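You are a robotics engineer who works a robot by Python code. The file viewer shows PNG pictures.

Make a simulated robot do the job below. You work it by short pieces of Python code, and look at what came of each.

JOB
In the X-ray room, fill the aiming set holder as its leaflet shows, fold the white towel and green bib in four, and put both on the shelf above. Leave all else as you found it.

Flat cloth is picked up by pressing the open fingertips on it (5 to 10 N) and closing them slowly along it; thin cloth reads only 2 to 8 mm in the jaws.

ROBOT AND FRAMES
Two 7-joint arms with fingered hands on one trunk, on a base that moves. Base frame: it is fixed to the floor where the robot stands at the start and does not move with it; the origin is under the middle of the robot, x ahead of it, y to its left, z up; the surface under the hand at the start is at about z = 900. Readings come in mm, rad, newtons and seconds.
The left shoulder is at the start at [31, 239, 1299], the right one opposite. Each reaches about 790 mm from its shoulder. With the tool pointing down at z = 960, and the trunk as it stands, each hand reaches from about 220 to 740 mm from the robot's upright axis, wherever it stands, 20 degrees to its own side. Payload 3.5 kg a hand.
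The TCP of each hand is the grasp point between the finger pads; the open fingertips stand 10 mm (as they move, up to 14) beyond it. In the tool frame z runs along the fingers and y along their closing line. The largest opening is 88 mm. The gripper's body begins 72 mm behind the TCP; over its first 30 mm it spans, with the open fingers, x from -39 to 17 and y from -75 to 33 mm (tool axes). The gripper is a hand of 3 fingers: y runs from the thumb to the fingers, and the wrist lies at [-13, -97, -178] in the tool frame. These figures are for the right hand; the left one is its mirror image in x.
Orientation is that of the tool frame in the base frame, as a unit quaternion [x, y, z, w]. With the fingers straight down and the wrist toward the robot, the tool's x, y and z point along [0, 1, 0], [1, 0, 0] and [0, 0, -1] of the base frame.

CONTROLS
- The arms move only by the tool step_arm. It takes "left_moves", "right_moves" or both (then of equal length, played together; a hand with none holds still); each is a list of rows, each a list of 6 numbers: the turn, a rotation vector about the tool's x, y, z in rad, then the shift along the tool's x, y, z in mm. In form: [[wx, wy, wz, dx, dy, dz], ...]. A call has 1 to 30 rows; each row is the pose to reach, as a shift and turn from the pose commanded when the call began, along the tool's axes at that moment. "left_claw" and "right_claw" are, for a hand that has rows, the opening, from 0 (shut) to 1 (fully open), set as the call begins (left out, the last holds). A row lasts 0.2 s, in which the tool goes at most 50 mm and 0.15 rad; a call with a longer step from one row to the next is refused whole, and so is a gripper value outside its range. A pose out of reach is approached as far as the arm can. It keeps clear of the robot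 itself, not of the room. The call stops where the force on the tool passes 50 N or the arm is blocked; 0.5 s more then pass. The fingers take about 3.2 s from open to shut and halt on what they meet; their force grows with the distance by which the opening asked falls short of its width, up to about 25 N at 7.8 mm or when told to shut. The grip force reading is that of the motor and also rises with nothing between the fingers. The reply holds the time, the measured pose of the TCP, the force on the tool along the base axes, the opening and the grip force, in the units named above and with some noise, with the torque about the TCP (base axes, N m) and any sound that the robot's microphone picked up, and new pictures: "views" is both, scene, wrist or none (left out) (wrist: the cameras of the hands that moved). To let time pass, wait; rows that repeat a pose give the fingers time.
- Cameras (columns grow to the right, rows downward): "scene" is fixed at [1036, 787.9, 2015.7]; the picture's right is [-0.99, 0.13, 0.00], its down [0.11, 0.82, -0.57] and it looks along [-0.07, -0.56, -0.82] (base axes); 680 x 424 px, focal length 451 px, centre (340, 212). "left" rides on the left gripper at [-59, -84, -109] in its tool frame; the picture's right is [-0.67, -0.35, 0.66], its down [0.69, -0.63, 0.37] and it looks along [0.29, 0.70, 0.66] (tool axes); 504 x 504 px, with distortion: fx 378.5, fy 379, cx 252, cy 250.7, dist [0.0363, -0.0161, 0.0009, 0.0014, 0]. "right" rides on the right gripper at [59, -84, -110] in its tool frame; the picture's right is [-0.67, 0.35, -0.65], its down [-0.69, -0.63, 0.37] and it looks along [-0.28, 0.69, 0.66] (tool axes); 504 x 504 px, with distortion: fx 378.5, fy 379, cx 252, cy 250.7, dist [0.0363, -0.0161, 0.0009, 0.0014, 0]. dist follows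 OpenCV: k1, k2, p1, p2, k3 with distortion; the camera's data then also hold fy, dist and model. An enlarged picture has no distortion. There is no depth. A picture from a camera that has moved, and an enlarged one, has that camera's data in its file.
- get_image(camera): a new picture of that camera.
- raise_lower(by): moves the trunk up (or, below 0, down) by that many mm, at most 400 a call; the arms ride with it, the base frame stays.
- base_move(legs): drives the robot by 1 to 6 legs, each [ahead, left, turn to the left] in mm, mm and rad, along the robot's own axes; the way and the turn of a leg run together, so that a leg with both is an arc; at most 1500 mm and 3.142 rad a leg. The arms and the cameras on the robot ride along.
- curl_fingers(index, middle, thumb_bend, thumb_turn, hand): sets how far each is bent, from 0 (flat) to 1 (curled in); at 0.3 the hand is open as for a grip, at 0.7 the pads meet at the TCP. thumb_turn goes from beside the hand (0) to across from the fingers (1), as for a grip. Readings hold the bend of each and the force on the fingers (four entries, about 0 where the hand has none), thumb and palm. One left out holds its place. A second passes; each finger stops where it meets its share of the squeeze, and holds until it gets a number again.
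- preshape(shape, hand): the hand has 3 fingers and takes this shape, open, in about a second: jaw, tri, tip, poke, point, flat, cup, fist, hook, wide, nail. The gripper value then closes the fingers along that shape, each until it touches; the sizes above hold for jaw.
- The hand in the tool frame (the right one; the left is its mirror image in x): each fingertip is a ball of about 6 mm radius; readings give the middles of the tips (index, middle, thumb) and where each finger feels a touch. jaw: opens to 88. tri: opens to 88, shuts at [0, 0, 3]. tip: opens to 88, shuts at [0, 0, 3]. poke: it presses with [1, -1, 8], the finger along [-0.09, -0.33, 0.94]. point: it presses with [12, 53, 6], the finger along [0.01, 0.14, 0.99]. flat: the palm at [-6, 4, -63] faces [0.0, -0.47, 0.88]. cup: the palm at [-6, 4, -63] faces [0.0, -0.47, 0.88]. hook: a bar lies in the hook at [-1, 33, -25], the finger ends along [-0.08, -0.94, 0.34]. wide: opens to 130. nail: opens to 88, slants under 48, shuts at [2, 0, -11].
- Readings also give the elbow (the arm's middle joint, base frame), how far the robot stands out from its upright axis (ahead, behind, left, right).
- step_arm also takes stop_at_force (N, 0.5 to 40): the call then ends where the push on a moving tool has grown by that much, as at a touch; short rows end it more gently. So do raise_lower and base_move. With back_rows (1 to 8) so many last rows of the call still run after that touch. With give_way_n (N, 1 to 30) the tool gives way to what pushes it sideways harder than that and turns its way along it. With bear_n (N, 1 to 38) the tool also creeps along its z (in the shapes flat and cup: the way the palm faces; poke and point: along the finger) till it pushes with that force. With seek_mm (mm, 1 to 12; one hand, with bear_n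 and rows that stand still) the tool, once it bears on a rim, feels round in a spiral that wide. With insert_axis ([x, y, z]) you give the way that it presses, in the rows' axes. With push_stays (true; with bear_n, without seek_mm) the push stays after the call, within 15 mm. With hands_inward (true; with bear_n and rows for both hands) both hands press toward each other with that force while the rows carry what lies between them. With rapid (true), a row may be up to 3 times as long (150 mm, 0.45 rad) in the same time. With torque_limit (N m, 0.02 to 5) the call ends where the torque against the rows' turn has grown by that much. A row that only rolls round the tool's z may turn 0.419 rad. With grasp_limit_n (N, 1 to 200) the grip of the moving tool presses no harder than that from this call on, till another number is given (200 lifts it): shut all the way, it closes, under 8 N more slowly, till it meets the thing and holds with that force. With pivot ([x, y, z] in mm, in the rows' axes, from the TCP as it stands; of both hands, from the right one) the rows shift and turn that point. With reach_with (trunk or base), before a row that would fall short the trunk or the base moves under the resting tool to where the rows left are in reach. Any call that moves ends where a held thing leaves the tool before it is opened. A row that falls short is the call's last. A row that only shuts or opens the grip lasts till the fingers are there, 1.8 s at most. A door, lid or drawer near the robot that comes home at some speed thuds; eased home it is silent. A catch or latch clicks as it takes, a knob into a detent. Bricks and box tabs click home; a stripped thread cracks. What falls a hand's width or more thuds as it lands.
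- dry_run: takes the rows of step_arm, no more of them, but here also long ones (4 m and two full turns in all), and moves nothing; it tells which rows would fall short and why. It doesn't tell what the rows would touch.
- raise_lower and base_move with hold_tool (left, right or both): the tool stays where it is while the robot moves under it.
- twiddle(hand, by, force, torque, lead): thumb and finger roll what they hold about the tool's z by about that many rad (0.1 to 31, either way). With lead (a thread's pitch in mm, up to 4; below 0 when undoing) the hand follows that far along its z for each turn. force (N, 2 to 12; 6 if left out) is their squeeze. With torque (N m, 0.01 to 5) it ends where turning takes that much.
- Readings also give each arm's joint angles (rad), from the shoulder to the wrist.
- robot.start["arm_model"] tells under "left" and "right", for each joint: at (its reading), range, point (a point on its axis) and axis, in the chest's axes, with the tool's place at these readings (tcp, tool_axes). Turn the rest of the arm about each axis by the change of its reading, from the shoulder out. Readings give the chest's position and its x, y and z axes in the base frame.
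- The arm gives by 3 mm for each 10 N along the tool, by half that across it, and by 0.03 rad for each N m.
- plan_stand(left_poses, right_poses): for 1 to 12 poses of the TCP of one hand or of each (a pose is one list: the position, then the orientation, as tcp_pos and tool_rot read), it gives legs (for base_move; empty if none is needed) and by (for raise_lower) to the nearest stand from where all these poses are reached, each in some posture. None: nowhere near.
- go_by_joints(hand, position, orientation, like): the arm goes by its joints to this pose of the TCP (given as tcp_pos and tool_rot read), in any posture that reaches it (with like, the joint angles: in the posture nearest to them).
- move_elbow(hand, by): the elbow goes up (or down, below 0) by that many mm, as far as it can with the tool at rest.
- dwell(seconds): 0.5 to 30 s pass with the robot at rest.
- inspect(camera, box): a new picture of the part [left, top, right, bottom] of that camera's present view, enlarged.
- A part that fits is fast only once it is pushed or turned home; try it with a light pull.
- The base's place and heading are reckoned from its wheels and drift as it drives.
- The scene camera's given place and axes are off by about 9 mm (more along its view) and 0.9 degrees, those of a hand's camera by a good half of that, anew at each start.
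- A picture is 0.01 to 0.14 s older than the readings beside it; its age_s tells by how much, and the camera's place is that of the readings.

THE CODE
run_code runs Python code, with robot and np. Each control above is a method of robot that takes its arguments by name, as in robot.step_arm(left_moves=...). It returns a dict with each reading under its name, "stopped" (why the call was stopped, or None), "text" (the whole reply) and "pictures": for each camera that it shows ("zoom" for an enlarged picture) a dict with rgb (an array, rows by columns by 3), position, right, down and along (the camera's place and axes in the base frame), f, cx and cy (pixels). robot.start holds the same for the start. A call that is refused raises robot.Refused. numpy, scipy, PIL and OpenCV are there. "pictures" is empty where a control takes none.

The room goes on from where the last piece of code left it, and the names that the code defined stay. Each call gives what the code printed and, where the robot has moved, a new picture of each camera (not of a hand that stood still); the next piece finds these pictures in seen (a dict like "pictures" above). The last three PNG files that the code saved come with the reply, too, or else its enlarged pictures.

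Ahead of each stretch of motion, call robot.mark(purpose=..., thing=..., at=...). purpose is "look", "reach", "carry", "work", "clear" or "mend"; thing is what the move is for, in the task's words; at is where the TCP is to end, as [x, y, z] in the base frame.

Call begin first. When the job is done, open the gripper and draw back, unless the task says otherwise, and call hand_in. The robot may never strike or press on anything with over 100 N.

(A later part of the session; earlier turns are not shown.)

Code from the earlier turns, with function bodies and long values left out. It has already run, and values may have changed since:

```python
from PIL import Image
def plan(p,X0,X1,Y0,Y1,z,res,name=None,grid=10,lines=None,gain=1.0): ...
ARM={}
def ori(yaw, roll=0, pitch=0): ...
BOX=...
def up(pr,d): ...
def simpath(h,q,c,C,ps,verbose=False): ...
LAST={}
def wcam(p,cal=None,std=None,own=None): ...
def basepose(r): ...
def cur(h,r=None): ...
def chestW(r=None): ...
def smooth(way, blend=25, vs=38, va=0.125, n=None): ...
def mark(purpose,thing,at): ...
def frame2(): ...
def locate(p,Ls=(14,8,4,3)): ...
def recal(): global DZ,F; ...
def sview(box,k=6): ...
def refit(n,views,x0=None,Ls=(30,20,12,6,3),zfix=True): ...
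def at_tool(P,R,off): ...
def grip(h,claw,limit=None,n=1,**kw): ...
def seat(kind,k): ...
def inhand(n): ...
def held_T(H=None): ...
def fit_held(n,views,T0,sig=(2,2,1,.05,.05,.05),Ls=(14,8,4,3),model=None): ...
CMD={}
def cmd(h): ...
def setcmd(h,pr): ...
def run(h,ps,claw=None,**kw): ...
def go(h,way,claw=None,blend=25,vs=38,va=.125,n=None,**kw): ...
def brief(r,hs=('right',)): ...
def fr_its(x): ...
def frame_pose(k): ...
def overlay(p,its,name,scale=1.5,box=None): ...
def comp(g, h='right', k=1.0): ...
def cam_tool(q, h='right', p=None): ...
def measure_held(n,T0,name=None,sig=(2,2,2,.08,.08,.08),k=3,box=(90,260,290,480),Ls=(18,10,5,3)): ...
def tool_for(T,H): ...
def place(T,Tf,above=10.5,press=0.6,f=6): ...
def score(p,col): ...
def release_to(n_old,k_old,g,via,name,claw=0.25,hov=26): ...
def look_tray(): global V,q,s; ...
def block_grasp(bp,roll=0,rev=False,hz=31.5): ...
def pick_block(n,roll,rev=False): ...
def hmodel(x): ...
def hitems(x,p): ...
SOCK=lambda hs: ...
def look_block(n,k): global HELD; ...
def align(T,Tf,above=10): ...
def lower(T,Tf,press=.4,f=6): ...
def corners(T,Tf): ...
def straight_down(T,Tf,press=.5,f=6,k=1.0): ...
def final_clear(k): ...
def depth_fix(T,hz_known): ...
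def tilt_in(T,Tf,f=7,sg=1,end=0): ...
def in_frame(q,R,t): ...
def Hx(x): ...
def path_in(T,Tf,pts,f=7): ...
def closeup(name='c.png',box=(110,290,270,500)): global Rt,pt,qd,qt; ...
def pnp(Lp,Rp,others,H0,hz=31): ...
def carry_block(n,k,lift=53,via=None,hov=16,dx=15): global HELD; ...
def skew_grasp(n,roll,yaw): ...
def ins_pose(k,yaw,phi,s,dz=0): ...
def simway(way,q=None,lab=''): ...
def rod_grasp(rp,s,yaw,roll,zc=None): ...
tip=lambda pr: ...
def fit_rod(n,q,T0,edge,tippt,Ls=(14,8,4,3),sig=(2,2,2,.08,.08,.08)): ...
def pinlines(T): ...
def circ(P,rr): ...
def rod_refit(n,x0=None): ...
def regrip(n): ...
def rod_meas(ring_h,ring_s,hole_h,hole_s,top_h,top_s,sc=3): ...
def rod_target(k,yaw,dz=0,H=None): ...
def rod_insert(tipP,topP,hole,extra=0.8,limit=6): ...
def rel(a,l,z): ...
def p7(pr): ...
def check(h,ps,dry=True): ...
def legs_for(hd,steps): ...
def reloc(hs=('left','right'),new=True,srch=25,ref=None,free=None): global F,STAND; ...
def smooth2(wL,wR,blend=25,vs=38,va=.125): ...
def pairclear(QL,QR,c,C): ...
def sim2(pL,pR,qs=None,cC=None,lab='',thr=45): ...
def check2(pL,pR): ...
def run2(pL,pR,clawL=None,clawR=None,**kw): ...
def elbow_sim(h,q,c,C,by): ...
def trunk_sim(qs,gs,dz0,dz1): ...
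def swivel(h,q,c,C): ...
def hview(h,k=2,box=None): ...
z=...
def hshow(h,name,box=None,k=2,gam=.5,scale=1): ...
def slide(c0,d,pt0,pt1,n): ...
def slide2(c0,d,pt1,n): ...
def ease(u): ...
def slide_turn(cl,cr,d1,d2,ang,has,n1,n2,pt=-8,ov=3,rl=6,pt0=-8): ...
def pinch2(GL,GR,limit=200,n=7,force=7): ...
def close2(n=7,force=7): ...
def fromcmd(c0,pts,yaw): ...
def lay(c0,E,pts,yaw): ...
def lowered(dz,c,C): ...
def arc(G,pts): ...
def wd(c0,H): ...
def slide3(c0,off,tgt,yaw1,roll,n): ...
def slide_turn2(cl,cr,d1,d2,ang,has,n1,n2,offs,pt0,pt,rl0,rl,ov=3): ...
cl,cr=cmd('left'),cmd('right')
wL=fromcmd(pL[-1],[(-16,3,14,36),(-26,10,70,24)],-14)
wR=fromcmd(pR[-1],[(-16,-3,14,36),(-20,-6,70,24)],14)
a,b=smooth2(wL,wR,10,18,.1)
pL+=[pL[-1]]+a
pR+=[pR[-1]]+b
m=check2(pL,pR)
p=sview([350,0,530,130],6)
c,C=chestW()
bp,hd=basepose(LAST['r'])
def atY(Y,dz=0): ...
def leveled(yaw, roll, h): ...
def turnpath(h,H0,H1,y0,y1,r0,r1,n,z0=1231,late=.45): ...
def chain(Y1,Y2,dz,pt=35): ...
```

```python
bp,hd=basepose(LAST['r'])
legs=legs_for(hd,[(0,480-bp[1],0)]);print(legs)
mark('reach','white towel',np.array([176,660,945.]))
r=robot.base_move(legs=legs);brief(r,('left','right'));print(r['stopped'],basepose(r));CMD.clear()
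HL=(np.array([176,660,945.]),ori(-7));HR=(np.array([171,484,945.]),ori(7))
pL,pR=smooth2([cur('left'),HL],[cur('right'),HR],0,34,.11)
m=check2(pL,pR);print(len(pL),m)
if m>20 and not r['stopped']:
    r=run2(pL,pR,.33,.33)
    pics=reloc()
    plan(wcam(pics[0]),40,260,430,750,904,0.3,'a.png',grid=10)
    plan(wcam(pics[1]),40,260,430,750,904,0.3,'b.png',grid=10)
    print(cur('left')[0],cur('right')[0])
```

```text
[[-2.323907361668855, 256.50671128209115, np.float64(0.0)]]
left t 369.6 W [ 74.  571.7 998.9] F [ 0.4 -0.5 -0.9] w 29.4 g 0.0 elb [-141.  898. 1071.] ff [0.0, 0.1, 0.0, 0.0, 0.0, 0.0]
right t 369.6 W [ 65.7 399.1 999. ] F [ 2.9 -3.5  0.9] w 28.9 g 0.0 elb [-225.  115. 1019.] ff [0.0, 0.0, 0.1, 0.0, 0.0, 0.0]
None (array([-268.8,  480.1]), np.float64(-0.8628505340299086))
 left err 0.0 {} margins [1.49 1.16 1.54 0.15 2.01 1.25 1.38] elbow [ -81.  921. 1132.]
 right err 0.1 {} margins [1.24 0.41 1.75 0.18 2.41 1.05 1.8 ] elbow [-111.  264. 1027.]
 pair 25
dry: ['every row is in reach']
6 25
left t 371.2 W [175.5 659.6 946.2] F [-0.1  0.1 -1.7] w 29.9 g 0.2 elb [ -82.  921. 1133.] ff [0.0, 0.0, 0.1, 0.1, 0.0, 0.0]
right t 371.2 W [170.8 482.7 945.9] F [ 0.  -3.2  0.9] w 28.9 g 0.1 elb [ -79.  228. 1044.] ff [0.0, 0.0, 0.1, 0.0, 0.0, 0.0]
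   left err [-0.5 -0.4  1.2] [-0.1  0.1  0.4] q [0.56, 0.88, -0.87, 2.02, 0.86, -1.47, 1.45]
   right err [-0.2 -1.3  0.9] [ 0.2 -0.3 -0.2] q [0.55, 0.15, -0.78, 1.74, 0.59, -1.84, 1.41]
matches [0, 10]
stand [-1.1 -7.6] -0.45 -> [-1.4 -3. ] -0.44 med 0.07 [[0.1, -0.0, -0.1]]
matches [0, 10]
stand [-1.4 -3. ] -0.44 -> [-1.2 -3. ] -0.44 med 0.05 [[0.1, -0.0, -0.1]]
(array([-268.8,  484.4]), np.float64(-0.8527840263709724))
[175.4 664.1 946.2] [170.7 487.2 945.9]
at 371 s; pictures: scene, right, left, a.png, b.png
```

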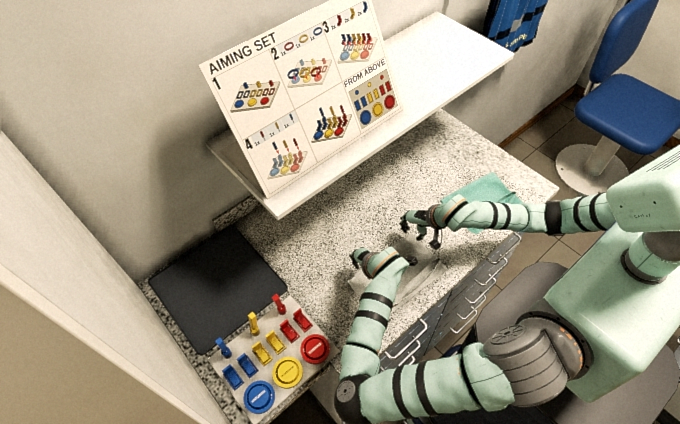

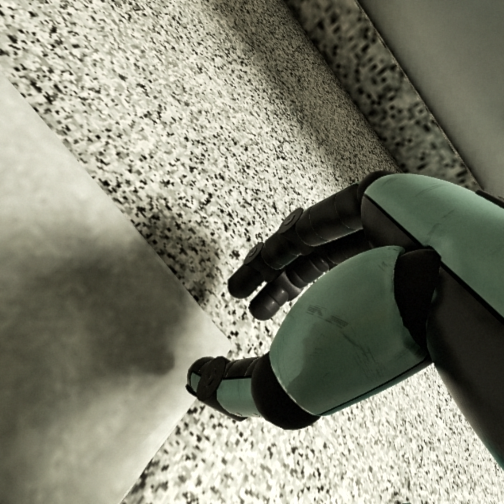

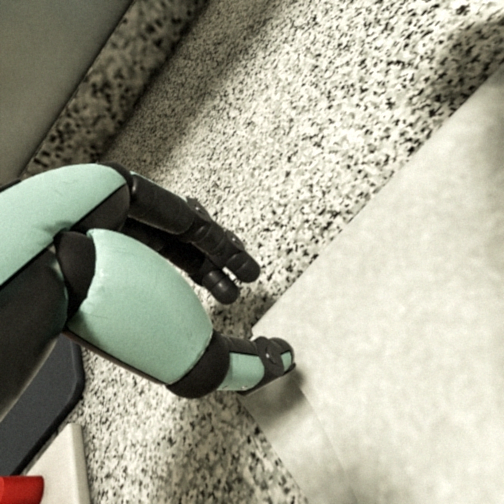

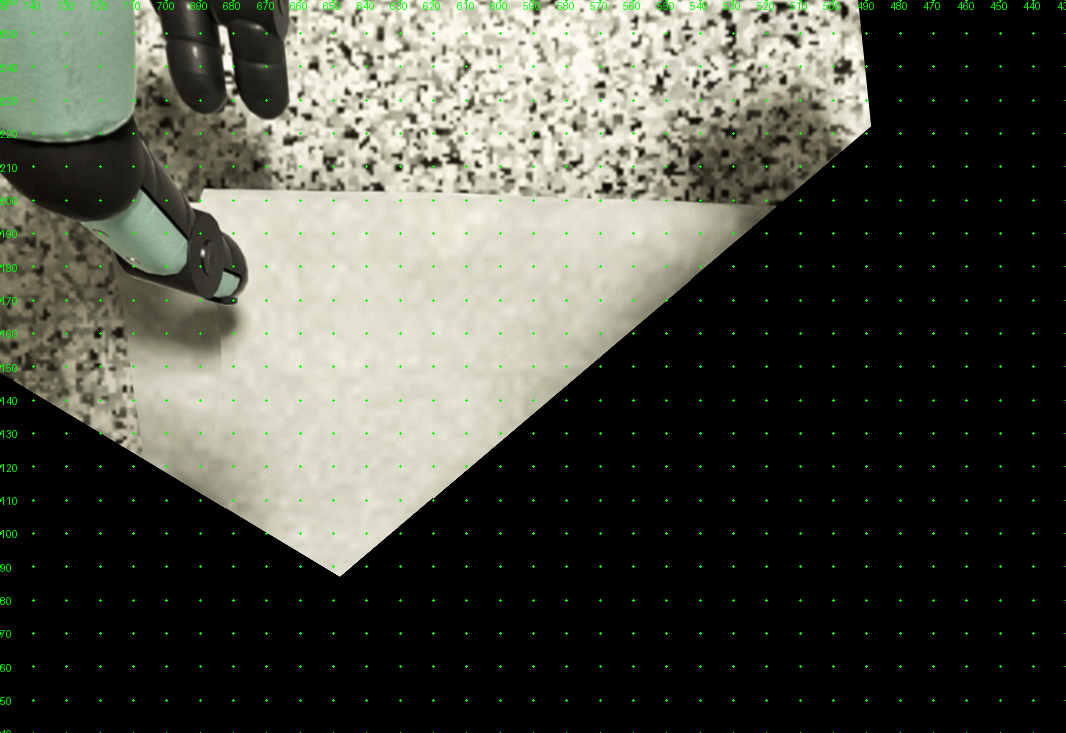

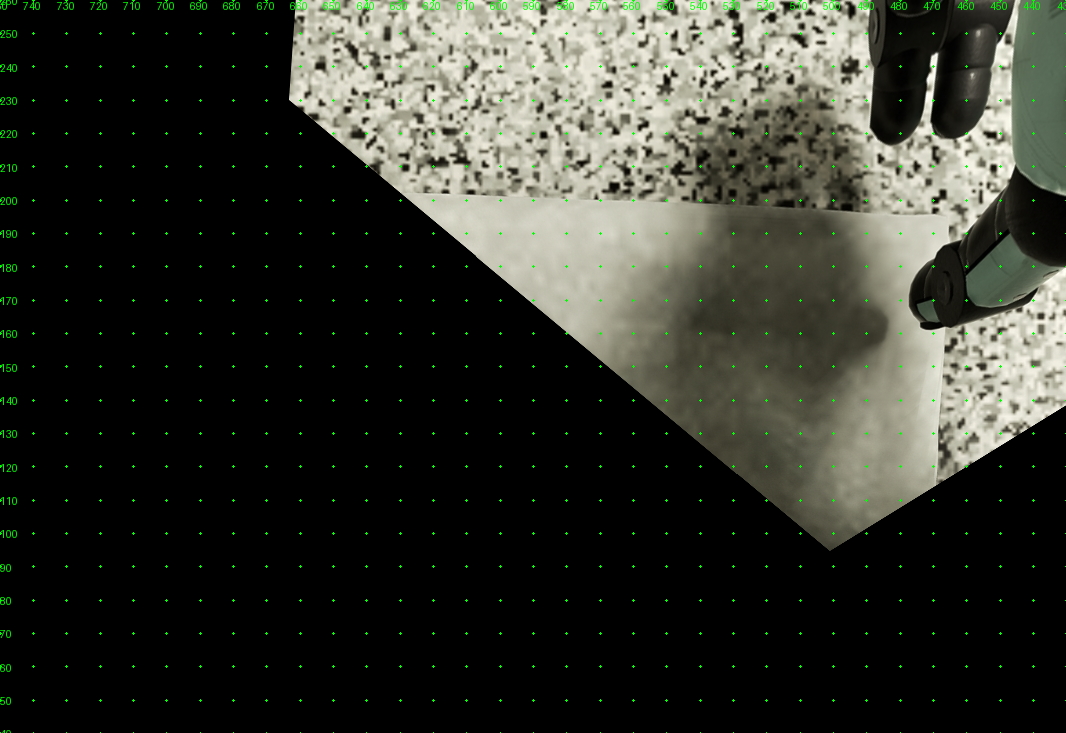

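```python
GL=(np.array([175,665,910.5]),ori(-7));GR=(np.array([168,487,910.5]),ori(7))
r=pinch2(GL,GR,force=8)
fz=[r[h+'_wrist_force'][2] for h in('left','right')];print(fz)
if min(fz)<5.5:
    r=robot.step_arm(left_moves=z*2,right_moves=z*2,bear_n=9);brief(r,('left','right'))
r=close2(7,8)
hshow('left','b.png',[110,130,440,460],3,1.1);hshow('right','c.png',[70,150,400,480],3,1.2)
```

```text
left t 373.1 W [175.7 663.5 916. ] F [ 0.2  1.3 -0.1] w 29.9 g 0.0 elb [ -89.  919. 1121.] ff [0.0, 0.1, 0.1, 0.1, 0.1, 0.0]
right t 373.1 W [168.1 487.2 916.6] F [ 1.5 -3.7  3.2] w 28.1 g 0.0 elb [ -73.  219. 1049.] ff [0.1, 0.0, 0.1, 0.0, 0.0, 0.1]
   left err [ 0.7 -1.5 -0.5] [ 0.3 -0.1 -0.2] q [0.53, 0.85, -0.9, 1.95, 0.76, -1.38, 1.41]
   right err [0.1 0.2 0.1] [-0.2  0.1  0.3] q [0.57, 0.21, -0.88, 1.69, 0.58, -1.73, 1.46]
left t 374.6 W [175.6 663.1 911.6] F [-0.4  1.2  9.7] w 29.1 g 0.1 elb [ -89.  917. 1119.] ff [0.0, 0.0, 0.1, 0.0, 0.0, 0.0]
right t 374.6 W [167.9 487.5 912.2] F [ 0.5 -3.   6.1] w 29.9 g 0.1 elb [ -73.  219. 1049.] ff [0.0, 0.0, 0.0, 0.1, 0.0, 0.0]
[[196.2 655.6 908.5]
 [197.4 669.6 909.2]
 [155.  666.4 908.5]] [[187.  494.7 908.4]
 [188.7 480.4 909.4]
 [146.8 485.  910.2]]
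[9.7, 6.1]
left t 377.8 W [175.5 661.8 912.6] F [ 0.1 -1.6  8.3] w 0.0 g 24.4 elb [ -89.  917. 1118.] ff [0.0, 0.0, 0.0, 0.1, 0.1, 0.1]
right t 377.8 W [167.6 487.3 913.8] F [ 0.5 -2.   8.1] w 0.0 g 24.7 elb [ -73.  219. 1049.] ff [0.0, 0.0, 0.0, 0.1, 0.1, 0.1]
[[175.8 656.8 909.9]
 [178.3 670.9 908.4]
 [164.  662.2 910. ]] [[167.2 492.4 910.7]
 [167.8 478.1 909.6]
 [153.4 486.7 911.7]]
at 378 s; pictures: scene, right, left, b.png, c.png
```

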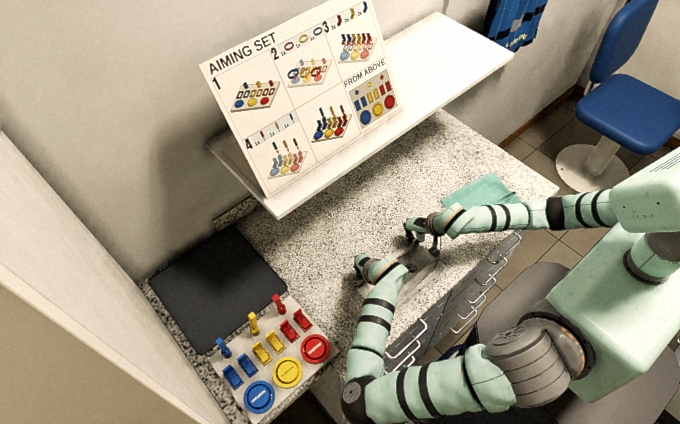

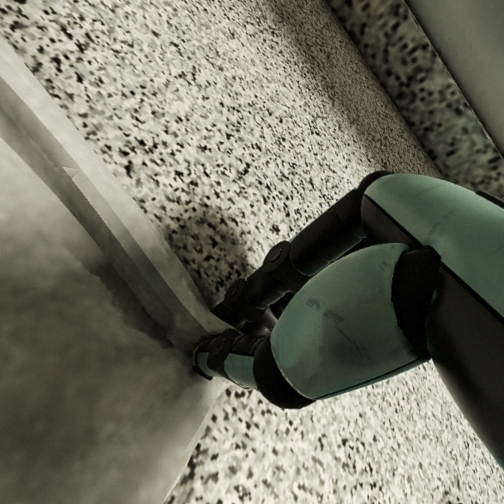

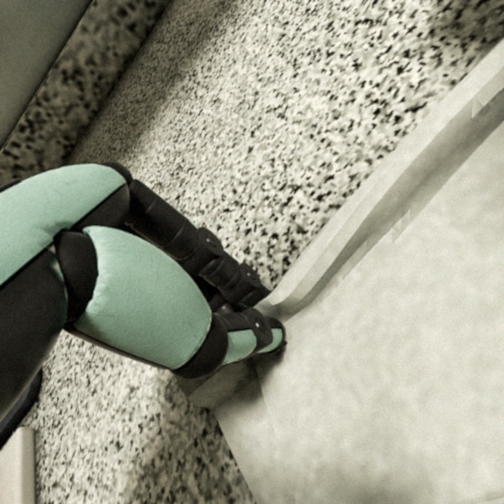

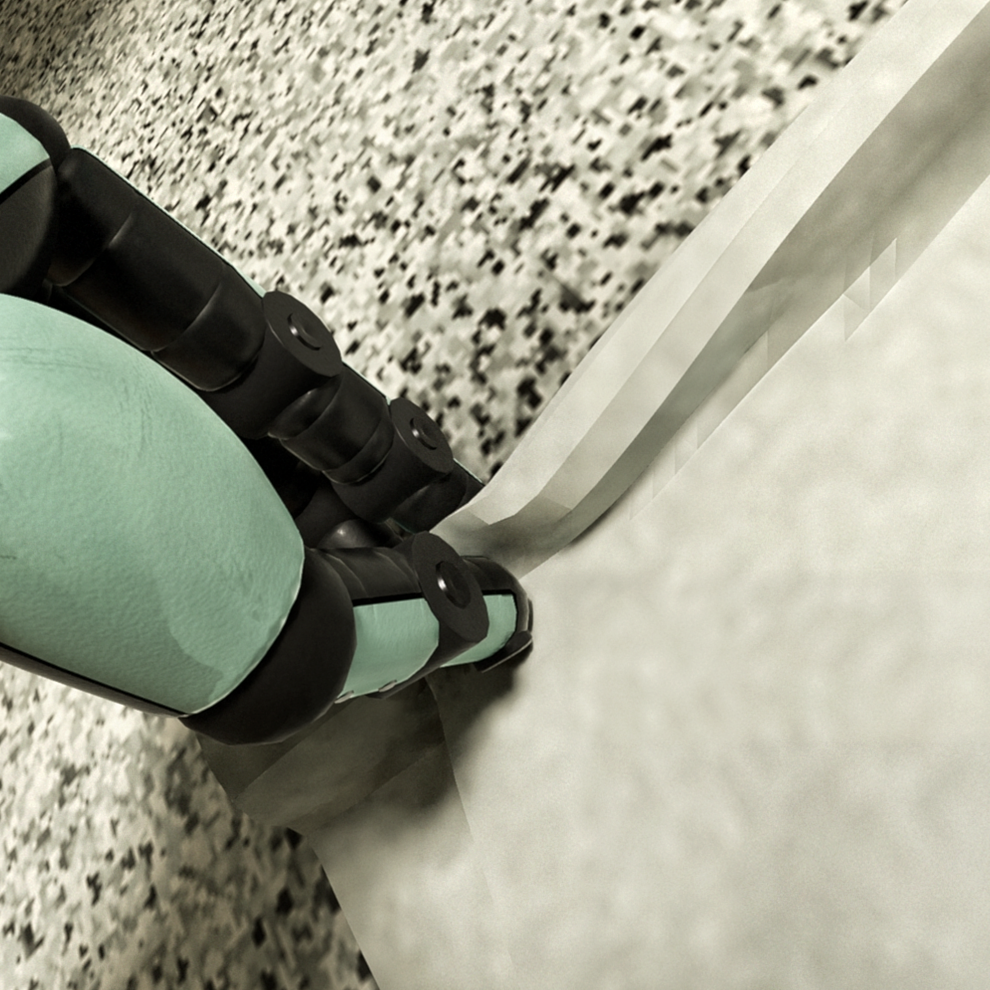

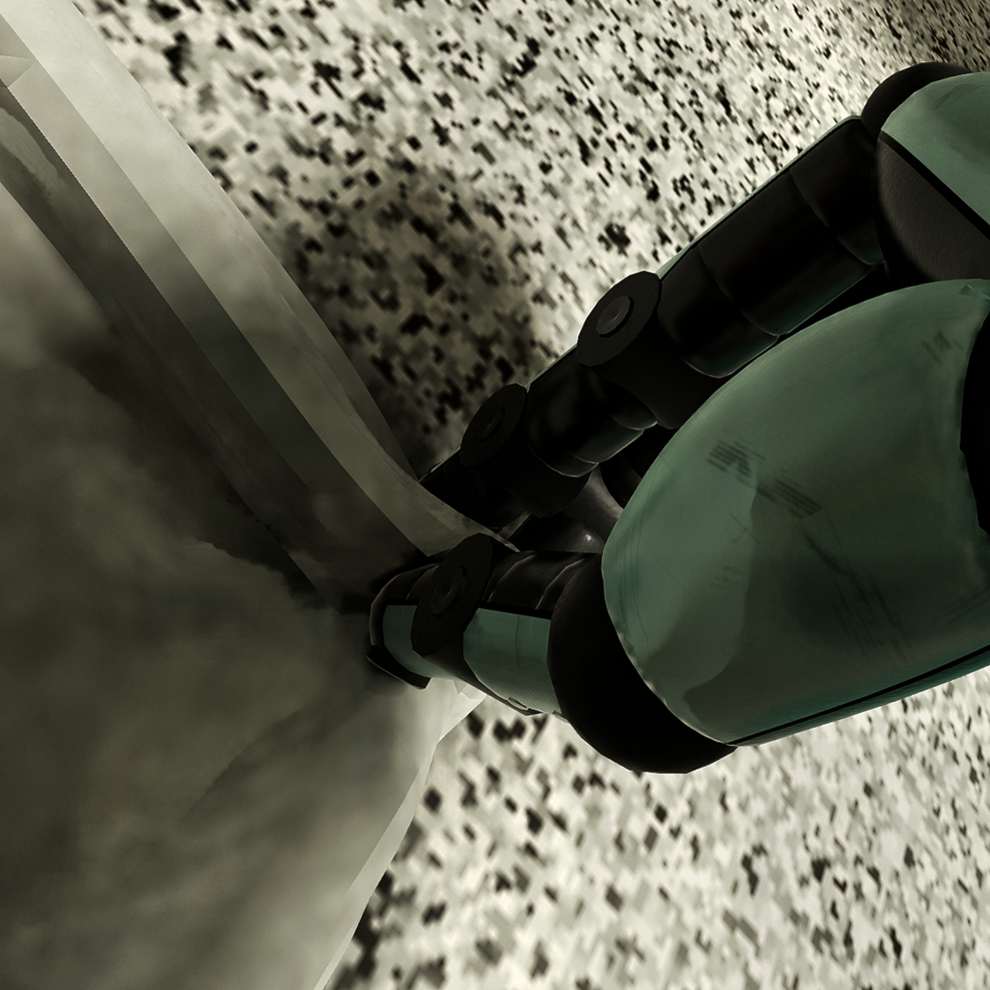

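```python
CMD.clear()
cl,cr=cur('left'),cur('right')
def liftw(c0,yaw,X1,dy=0): return [c0,(c0[0]+[-4,0,60],ori(yaw,0,4)),(np.array([X1-12,c0[0][1]+dy*.3,1060.]),ori(yaw,0,10)),(np.array([X1,c0[0][1]+dy,1140.]),ori(yaw,0,15))]
pL,pR=smooth2(liftw(cl,-7,190,-6),liftw(cr,7,190,-7),30,20,.1)
m=check2(pL,pR);print(len(pL),m)
if m>20:
    mark('carry','white towel',np.array([445,290,1254.]))
    r=run2(pL,pR)
    p=sview([310,150,480,320],6);Image.fromarray(p['rgb']).save('a.png')
    hshow('left','b.png',[0,0,504,504],2,1.1);hshow('right','c.png',[0,0,504,504],2,1.2)
```

```text
left err 0.1 {'towel': (30, 9, 0)} margins [1.68 1.25 1.67 0.26 1.74 1.09 1.38] elbow [ -49.  940. 1203.]
 right err 0.1 {'towel': (31, 9, 0)} margins [1.73 0.47 1.69 0.54 2.09 0.58 1.51] elbow [ -31.  265. 1084.]
 pair 25
dry: ['every row is in reach']
13 25
left t 381.5 W [ 190.3  658.1 1136. ] F [ 0.5 -2.1 -1.5] w 0.0 g 24.5 elb [ -51.  942. 1201.] ff [0.1, 0.0, 0.1, 0.0, 0.0, 0.0]
right t 381.5 W [ 190.4  479.7 1137.2] F [ 1.3  1.3 -0.3] w 0.0 g 24.6 elb [  -5.  229. 1111.] ff [0.1, 0.0, 0.0, 0.0, 0.1, 0.1]
   left err [ 0.3  2.3 -4. ] [0.2 0.3 0. ] q [0.77, 1.01, -0.64, 2.32, 1.13, -1.78, 1.63]
   right err [ 0.4 -0.5 -2.8] [ 0.   0.2 -0.2] q [0.85, 0.22, -0.68, 2.04, 0.93, -2.3, 1.7]
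at 382 s; pictures: scene, right, left, a.png, b.png, c.png
```

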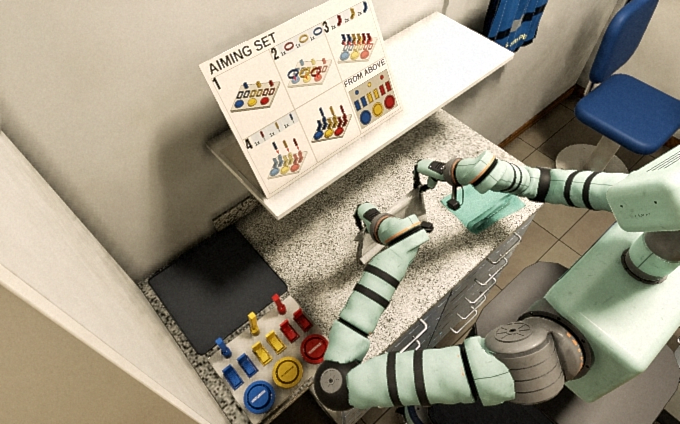

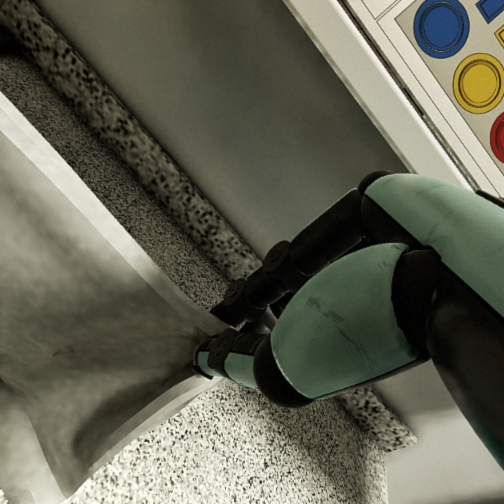

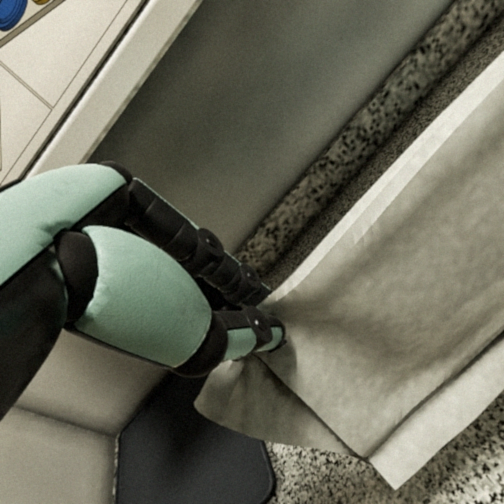

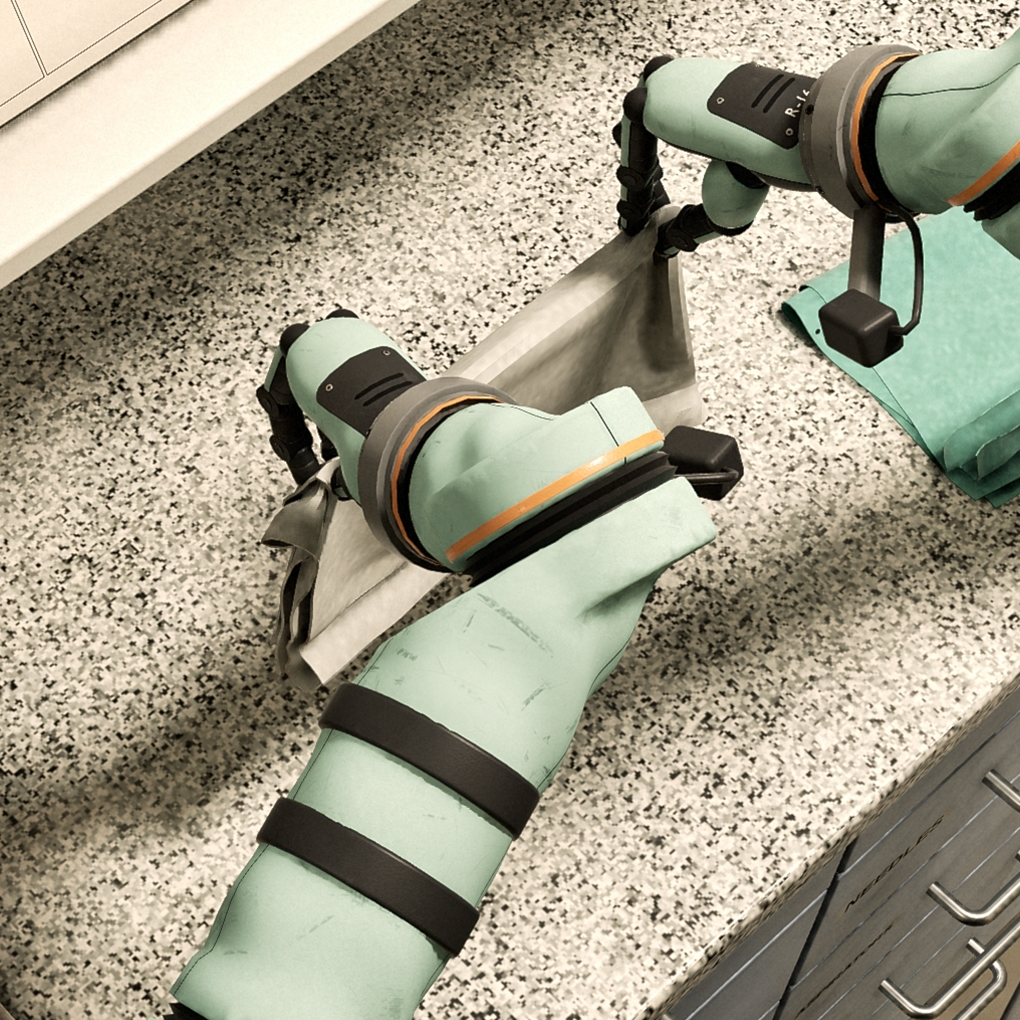

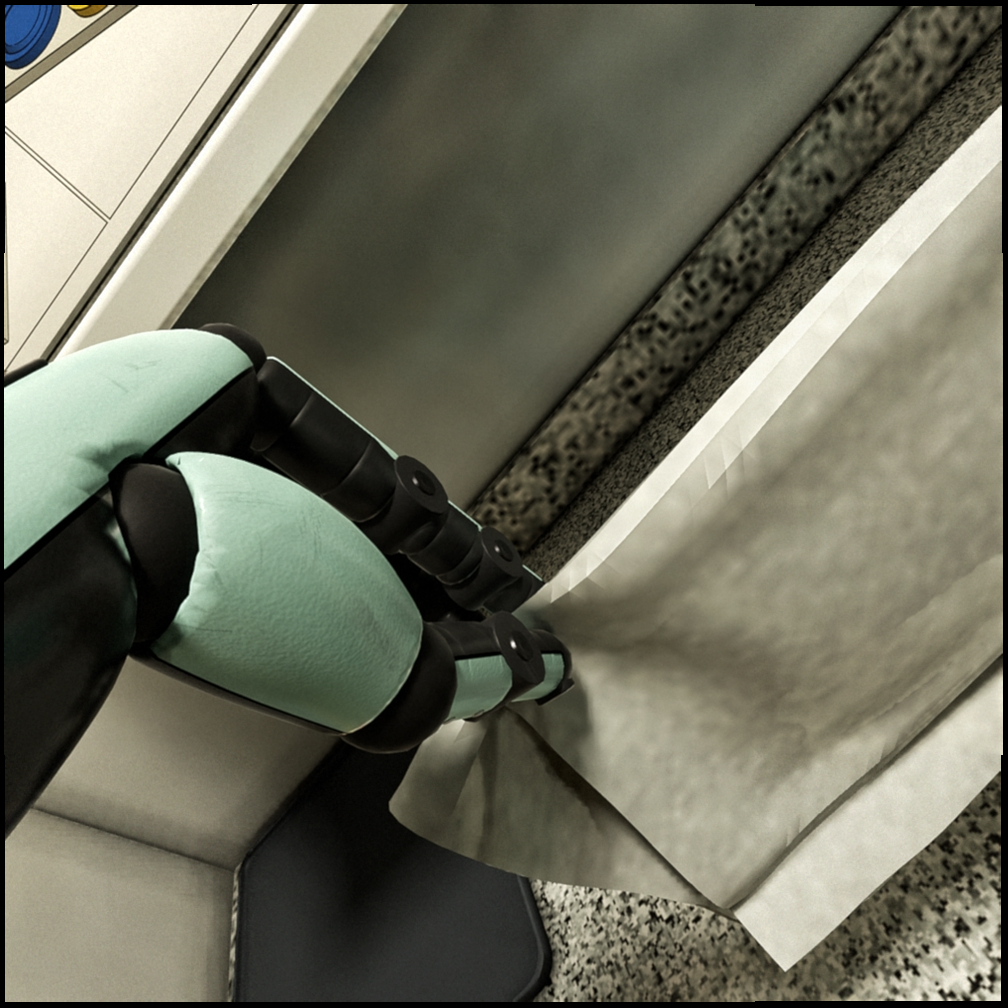

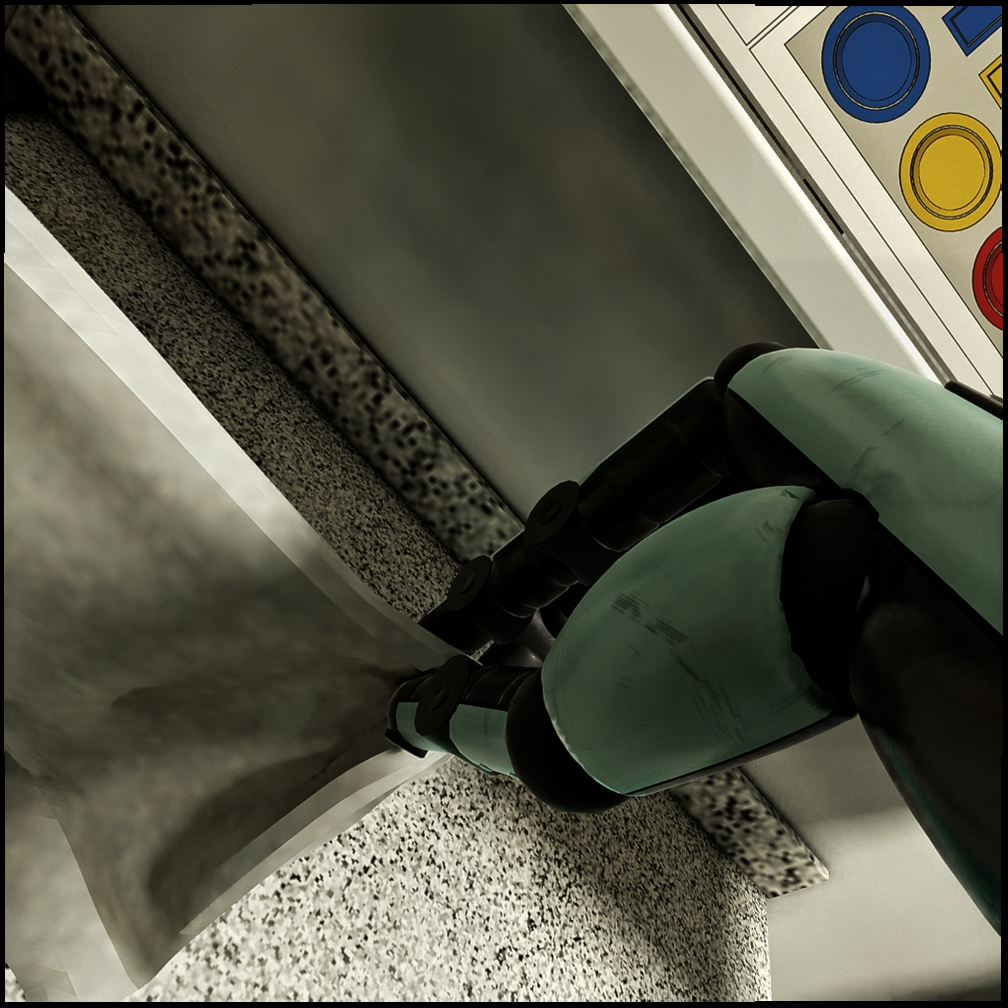

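```python
bp,hd=basepose(LAST['r'])
legs=legs_for(hd,[(0,258-bp[1],0.5)]);print(legs)
r=robot.base_move(legs=legs);brief(r,('left','right'));print(r['stopped'],basepose(r));CMD.clear()
pics=reloc()
p=sview([350,90,520,260],6);Image.fromarray(p['rgb']).save('a.png')
hshow('left','b.png',[0,0,504,504],2,1.1);hshow('right','c.png',[0,0,504,504],2,1.2)
```

```text
[[2.3808721894349465, -226.29812526610755, np.float64(0.008726646259971648)]]
left t 383.7 W [ 188.9  446.1 1134.5] F [-0.2 -1.3 -1.6] w 0.0 g 25.0 elb [ -54.  723. 1201.] ff [0.0, 0.0, 0.0, 0.0, 0.0, 0.0]
right t 383.7 W [ 189.5  267.8 1137.6] F [ 2.1  1.4 -0.8] w 0.0 g 24.5 elb [  -5.   12. 1111.] ff [0.0, 0.0, 0.0, 0.1, 0.0, 0.0]
None (array([-272.1,  268.5]), np.float64(-0.6236009083186429))
matches [4, 12]
stand [-1.2 -3. ] -0.44 -> [ 0.9 -2.3] -0.39 med 0.06 [[-0.0, 0.0, 0.0]]
matches [4, 12]
stand [ 0.9 -2.3] -0.39 -> [ 0.4 -2.2] -0.36 med 0.04 [[0.0, -0.0, -0.0]]
(array([-269.9,  268.6]), np.float64(-0.5510775160396606))
at 384 s; pictures: scene, right, left, a.png, b.png, c.png
```

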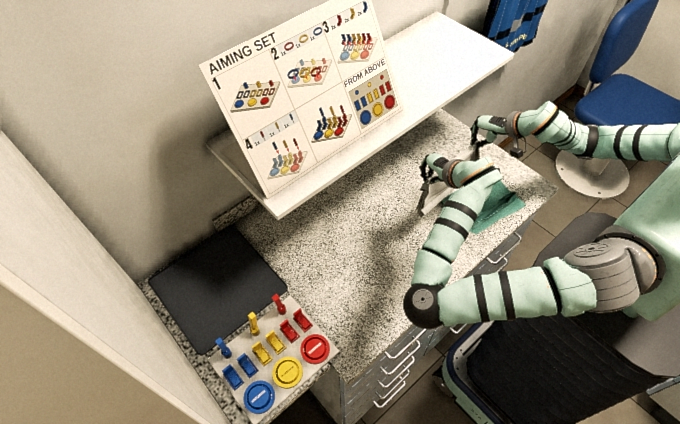

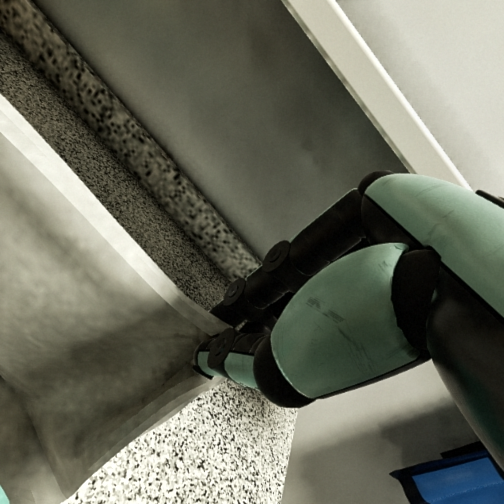

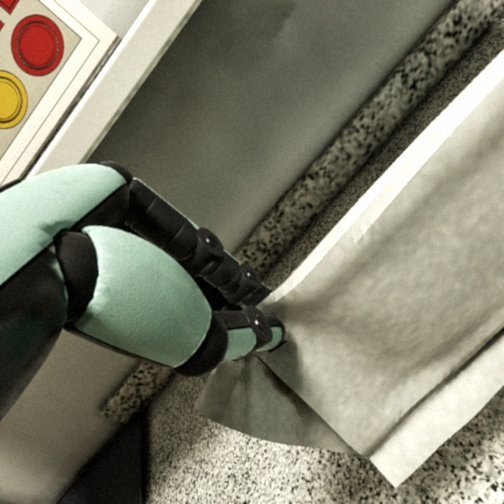

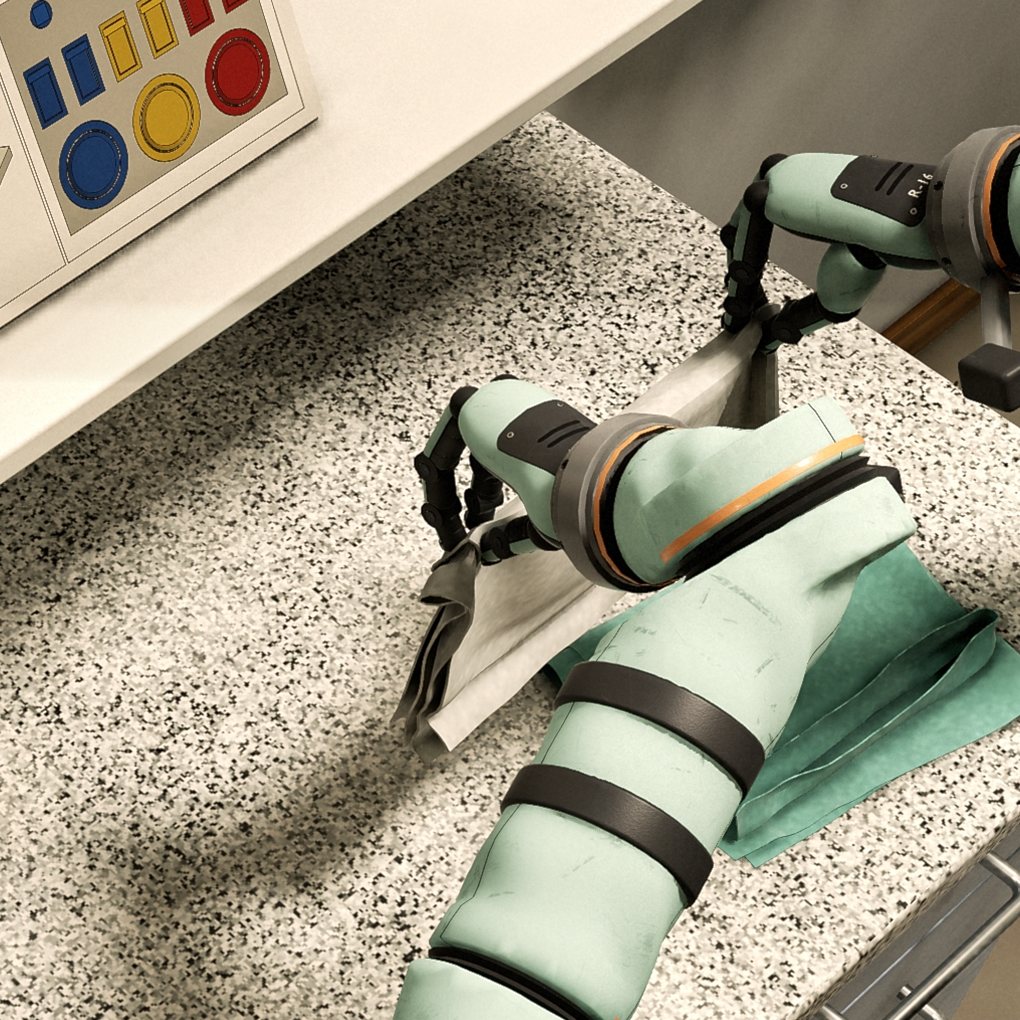

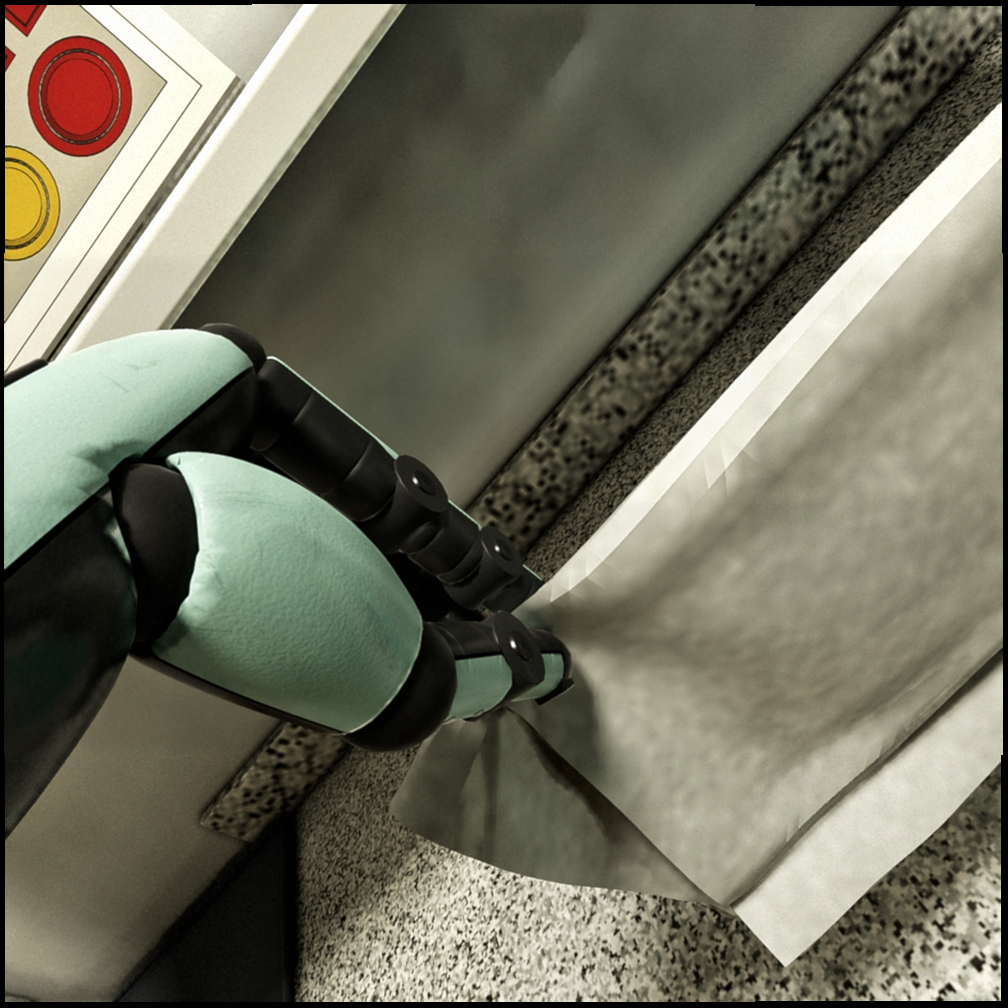

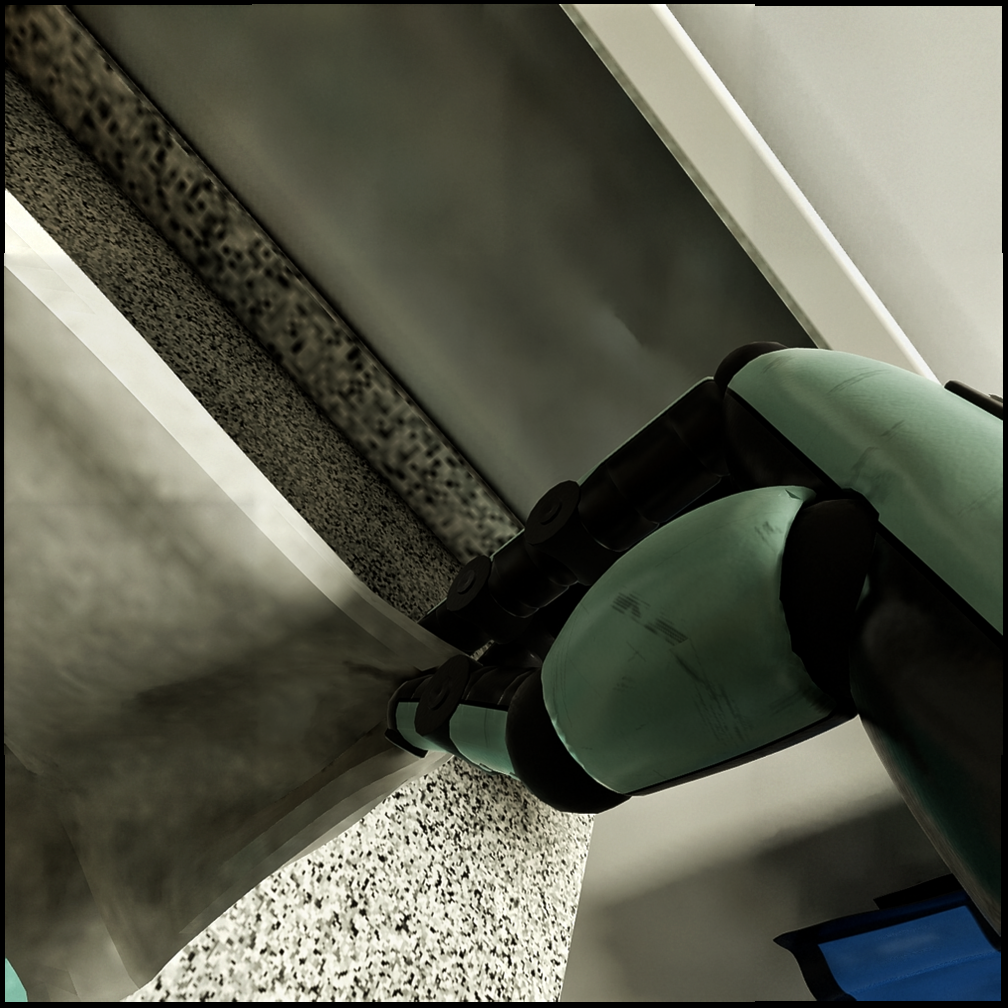

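```python
cl,cr=cur('left'),cur('right')
def layw(c0,Y,yaw,X1=448,z1=1254,pt=32):
    y0=c0[0][1]
    return [c0,(np.array([205,y0+(Y-y0)*.75,1250.]),ori(yaw,0,26)),(np.array([235,Y,1312.]),ori(yaw,0,pt)),(np.array([310,Y,1312.]),ori(yaw,0,pt+2)),(np.array([X1-30,Y,z1+12.]),ori(yaw,0,pt)),(np.array([X1,Y,float(z1)]),ori(yaw,0,pt))]
pL,pR=smooth2(layw(cl,290,-7),layw(cr,111.5,7),35,20,.1)
m=check2(pL,pR);print(len(pL),m)
print(np.array([p_[0] for p_ in pL]).round())
```

```text
left err 0.3 {'shelf': (33, 9, 24), 'leaflet': (34, 1, 24)} margins [1.51 0.81 1.65 0.26 1.63 0.67 1.07] elbow [  73.  519. 1290.]
 right err 0.2 {'shelf': (33, 9, 24)} margins [1.82 0.64 1.9  0.3  1.71 0.52 1.32] elbow [  47.  -36. 1220.]
 pair 34
dry: ['every row is in reach']
25 33
[[ 191.  442. 1139.]
 [ 193.  428. 1153.]
 [ 195.  414. 1166.]
 [ 196.  401. 1180.]
 [ 198.  387. 1193.]
 [ 200.  373. 1207.]
 [ 201.  359. 1220.]
 [ 203.  346. 1234.]
 [ 207.  333. 1248.]
 [ 212.  321. 1263.]
 [ 219.  311. 1278.]
 [ 227.  302. 1293.]
 [ 240.  294. 1305.]
 [ 258.  291. 1311.]
 [ 277.  290. 1312.]
 [ 297.  290. 1311.]
 [ 316.  290. 1307.]
 [ 334.  290. 1301.]
 [ 352.  290. 1294.]
 [ 370.  290. 1286.]
 [ 388.  290. 1279.]
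 [ 406.  290. 1271.]
 [ 424.  290. 1264.]
 [ 442.  290. 1256.]
 [ 448.  290. 1254.]]
at 384 s; pictures: scene
```

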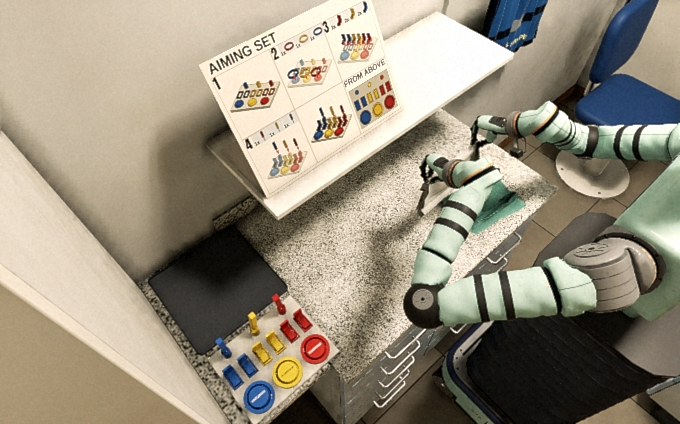

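```python
r=run2(pL,pR)
p=sview([370,0,540,170],6);Image.fromarray(p['rgb']).save('a.png')
hshow('left','b.png',[0,0,504,504],2,1.0);hshow('right','c.png',[0,0,504,504],2,1.0)
```

```text
left t 390.1 W [ 447.7  283.3 1254.7] F [ 0.3 -1.7 -0.1] w 0.0 g 25.1 elb [  72.  515. 1291.] ff [0.0, 0.0, 0.0, 0.0, 0.0, 0.0]
right t 390.1 W [ 448.1  106.  1253.6] F [ 2.2 -1.5  0. ] w 0.0 g 25.1 elb [  45.  -42. 1217.] ff [0.0, 0.0, 0.0, 0.0, 0.0, 0.0]
   left err [-0.3 -6.7  0.7] [ 0.5 -0.   0.2] q [1.45, 0.41, -0.9, 1.08, 0.72, -1.15, 1.25]
   right err [ 0.1 -5.5 -0.4] [ 0.1 -0.1 -0. ] q [1.14, 0.47, -0.35, 1.26, 0.7, -1.2, 0.76]
at 390 s; pictures: scene, right, left, a.png, b.png, c.png
```

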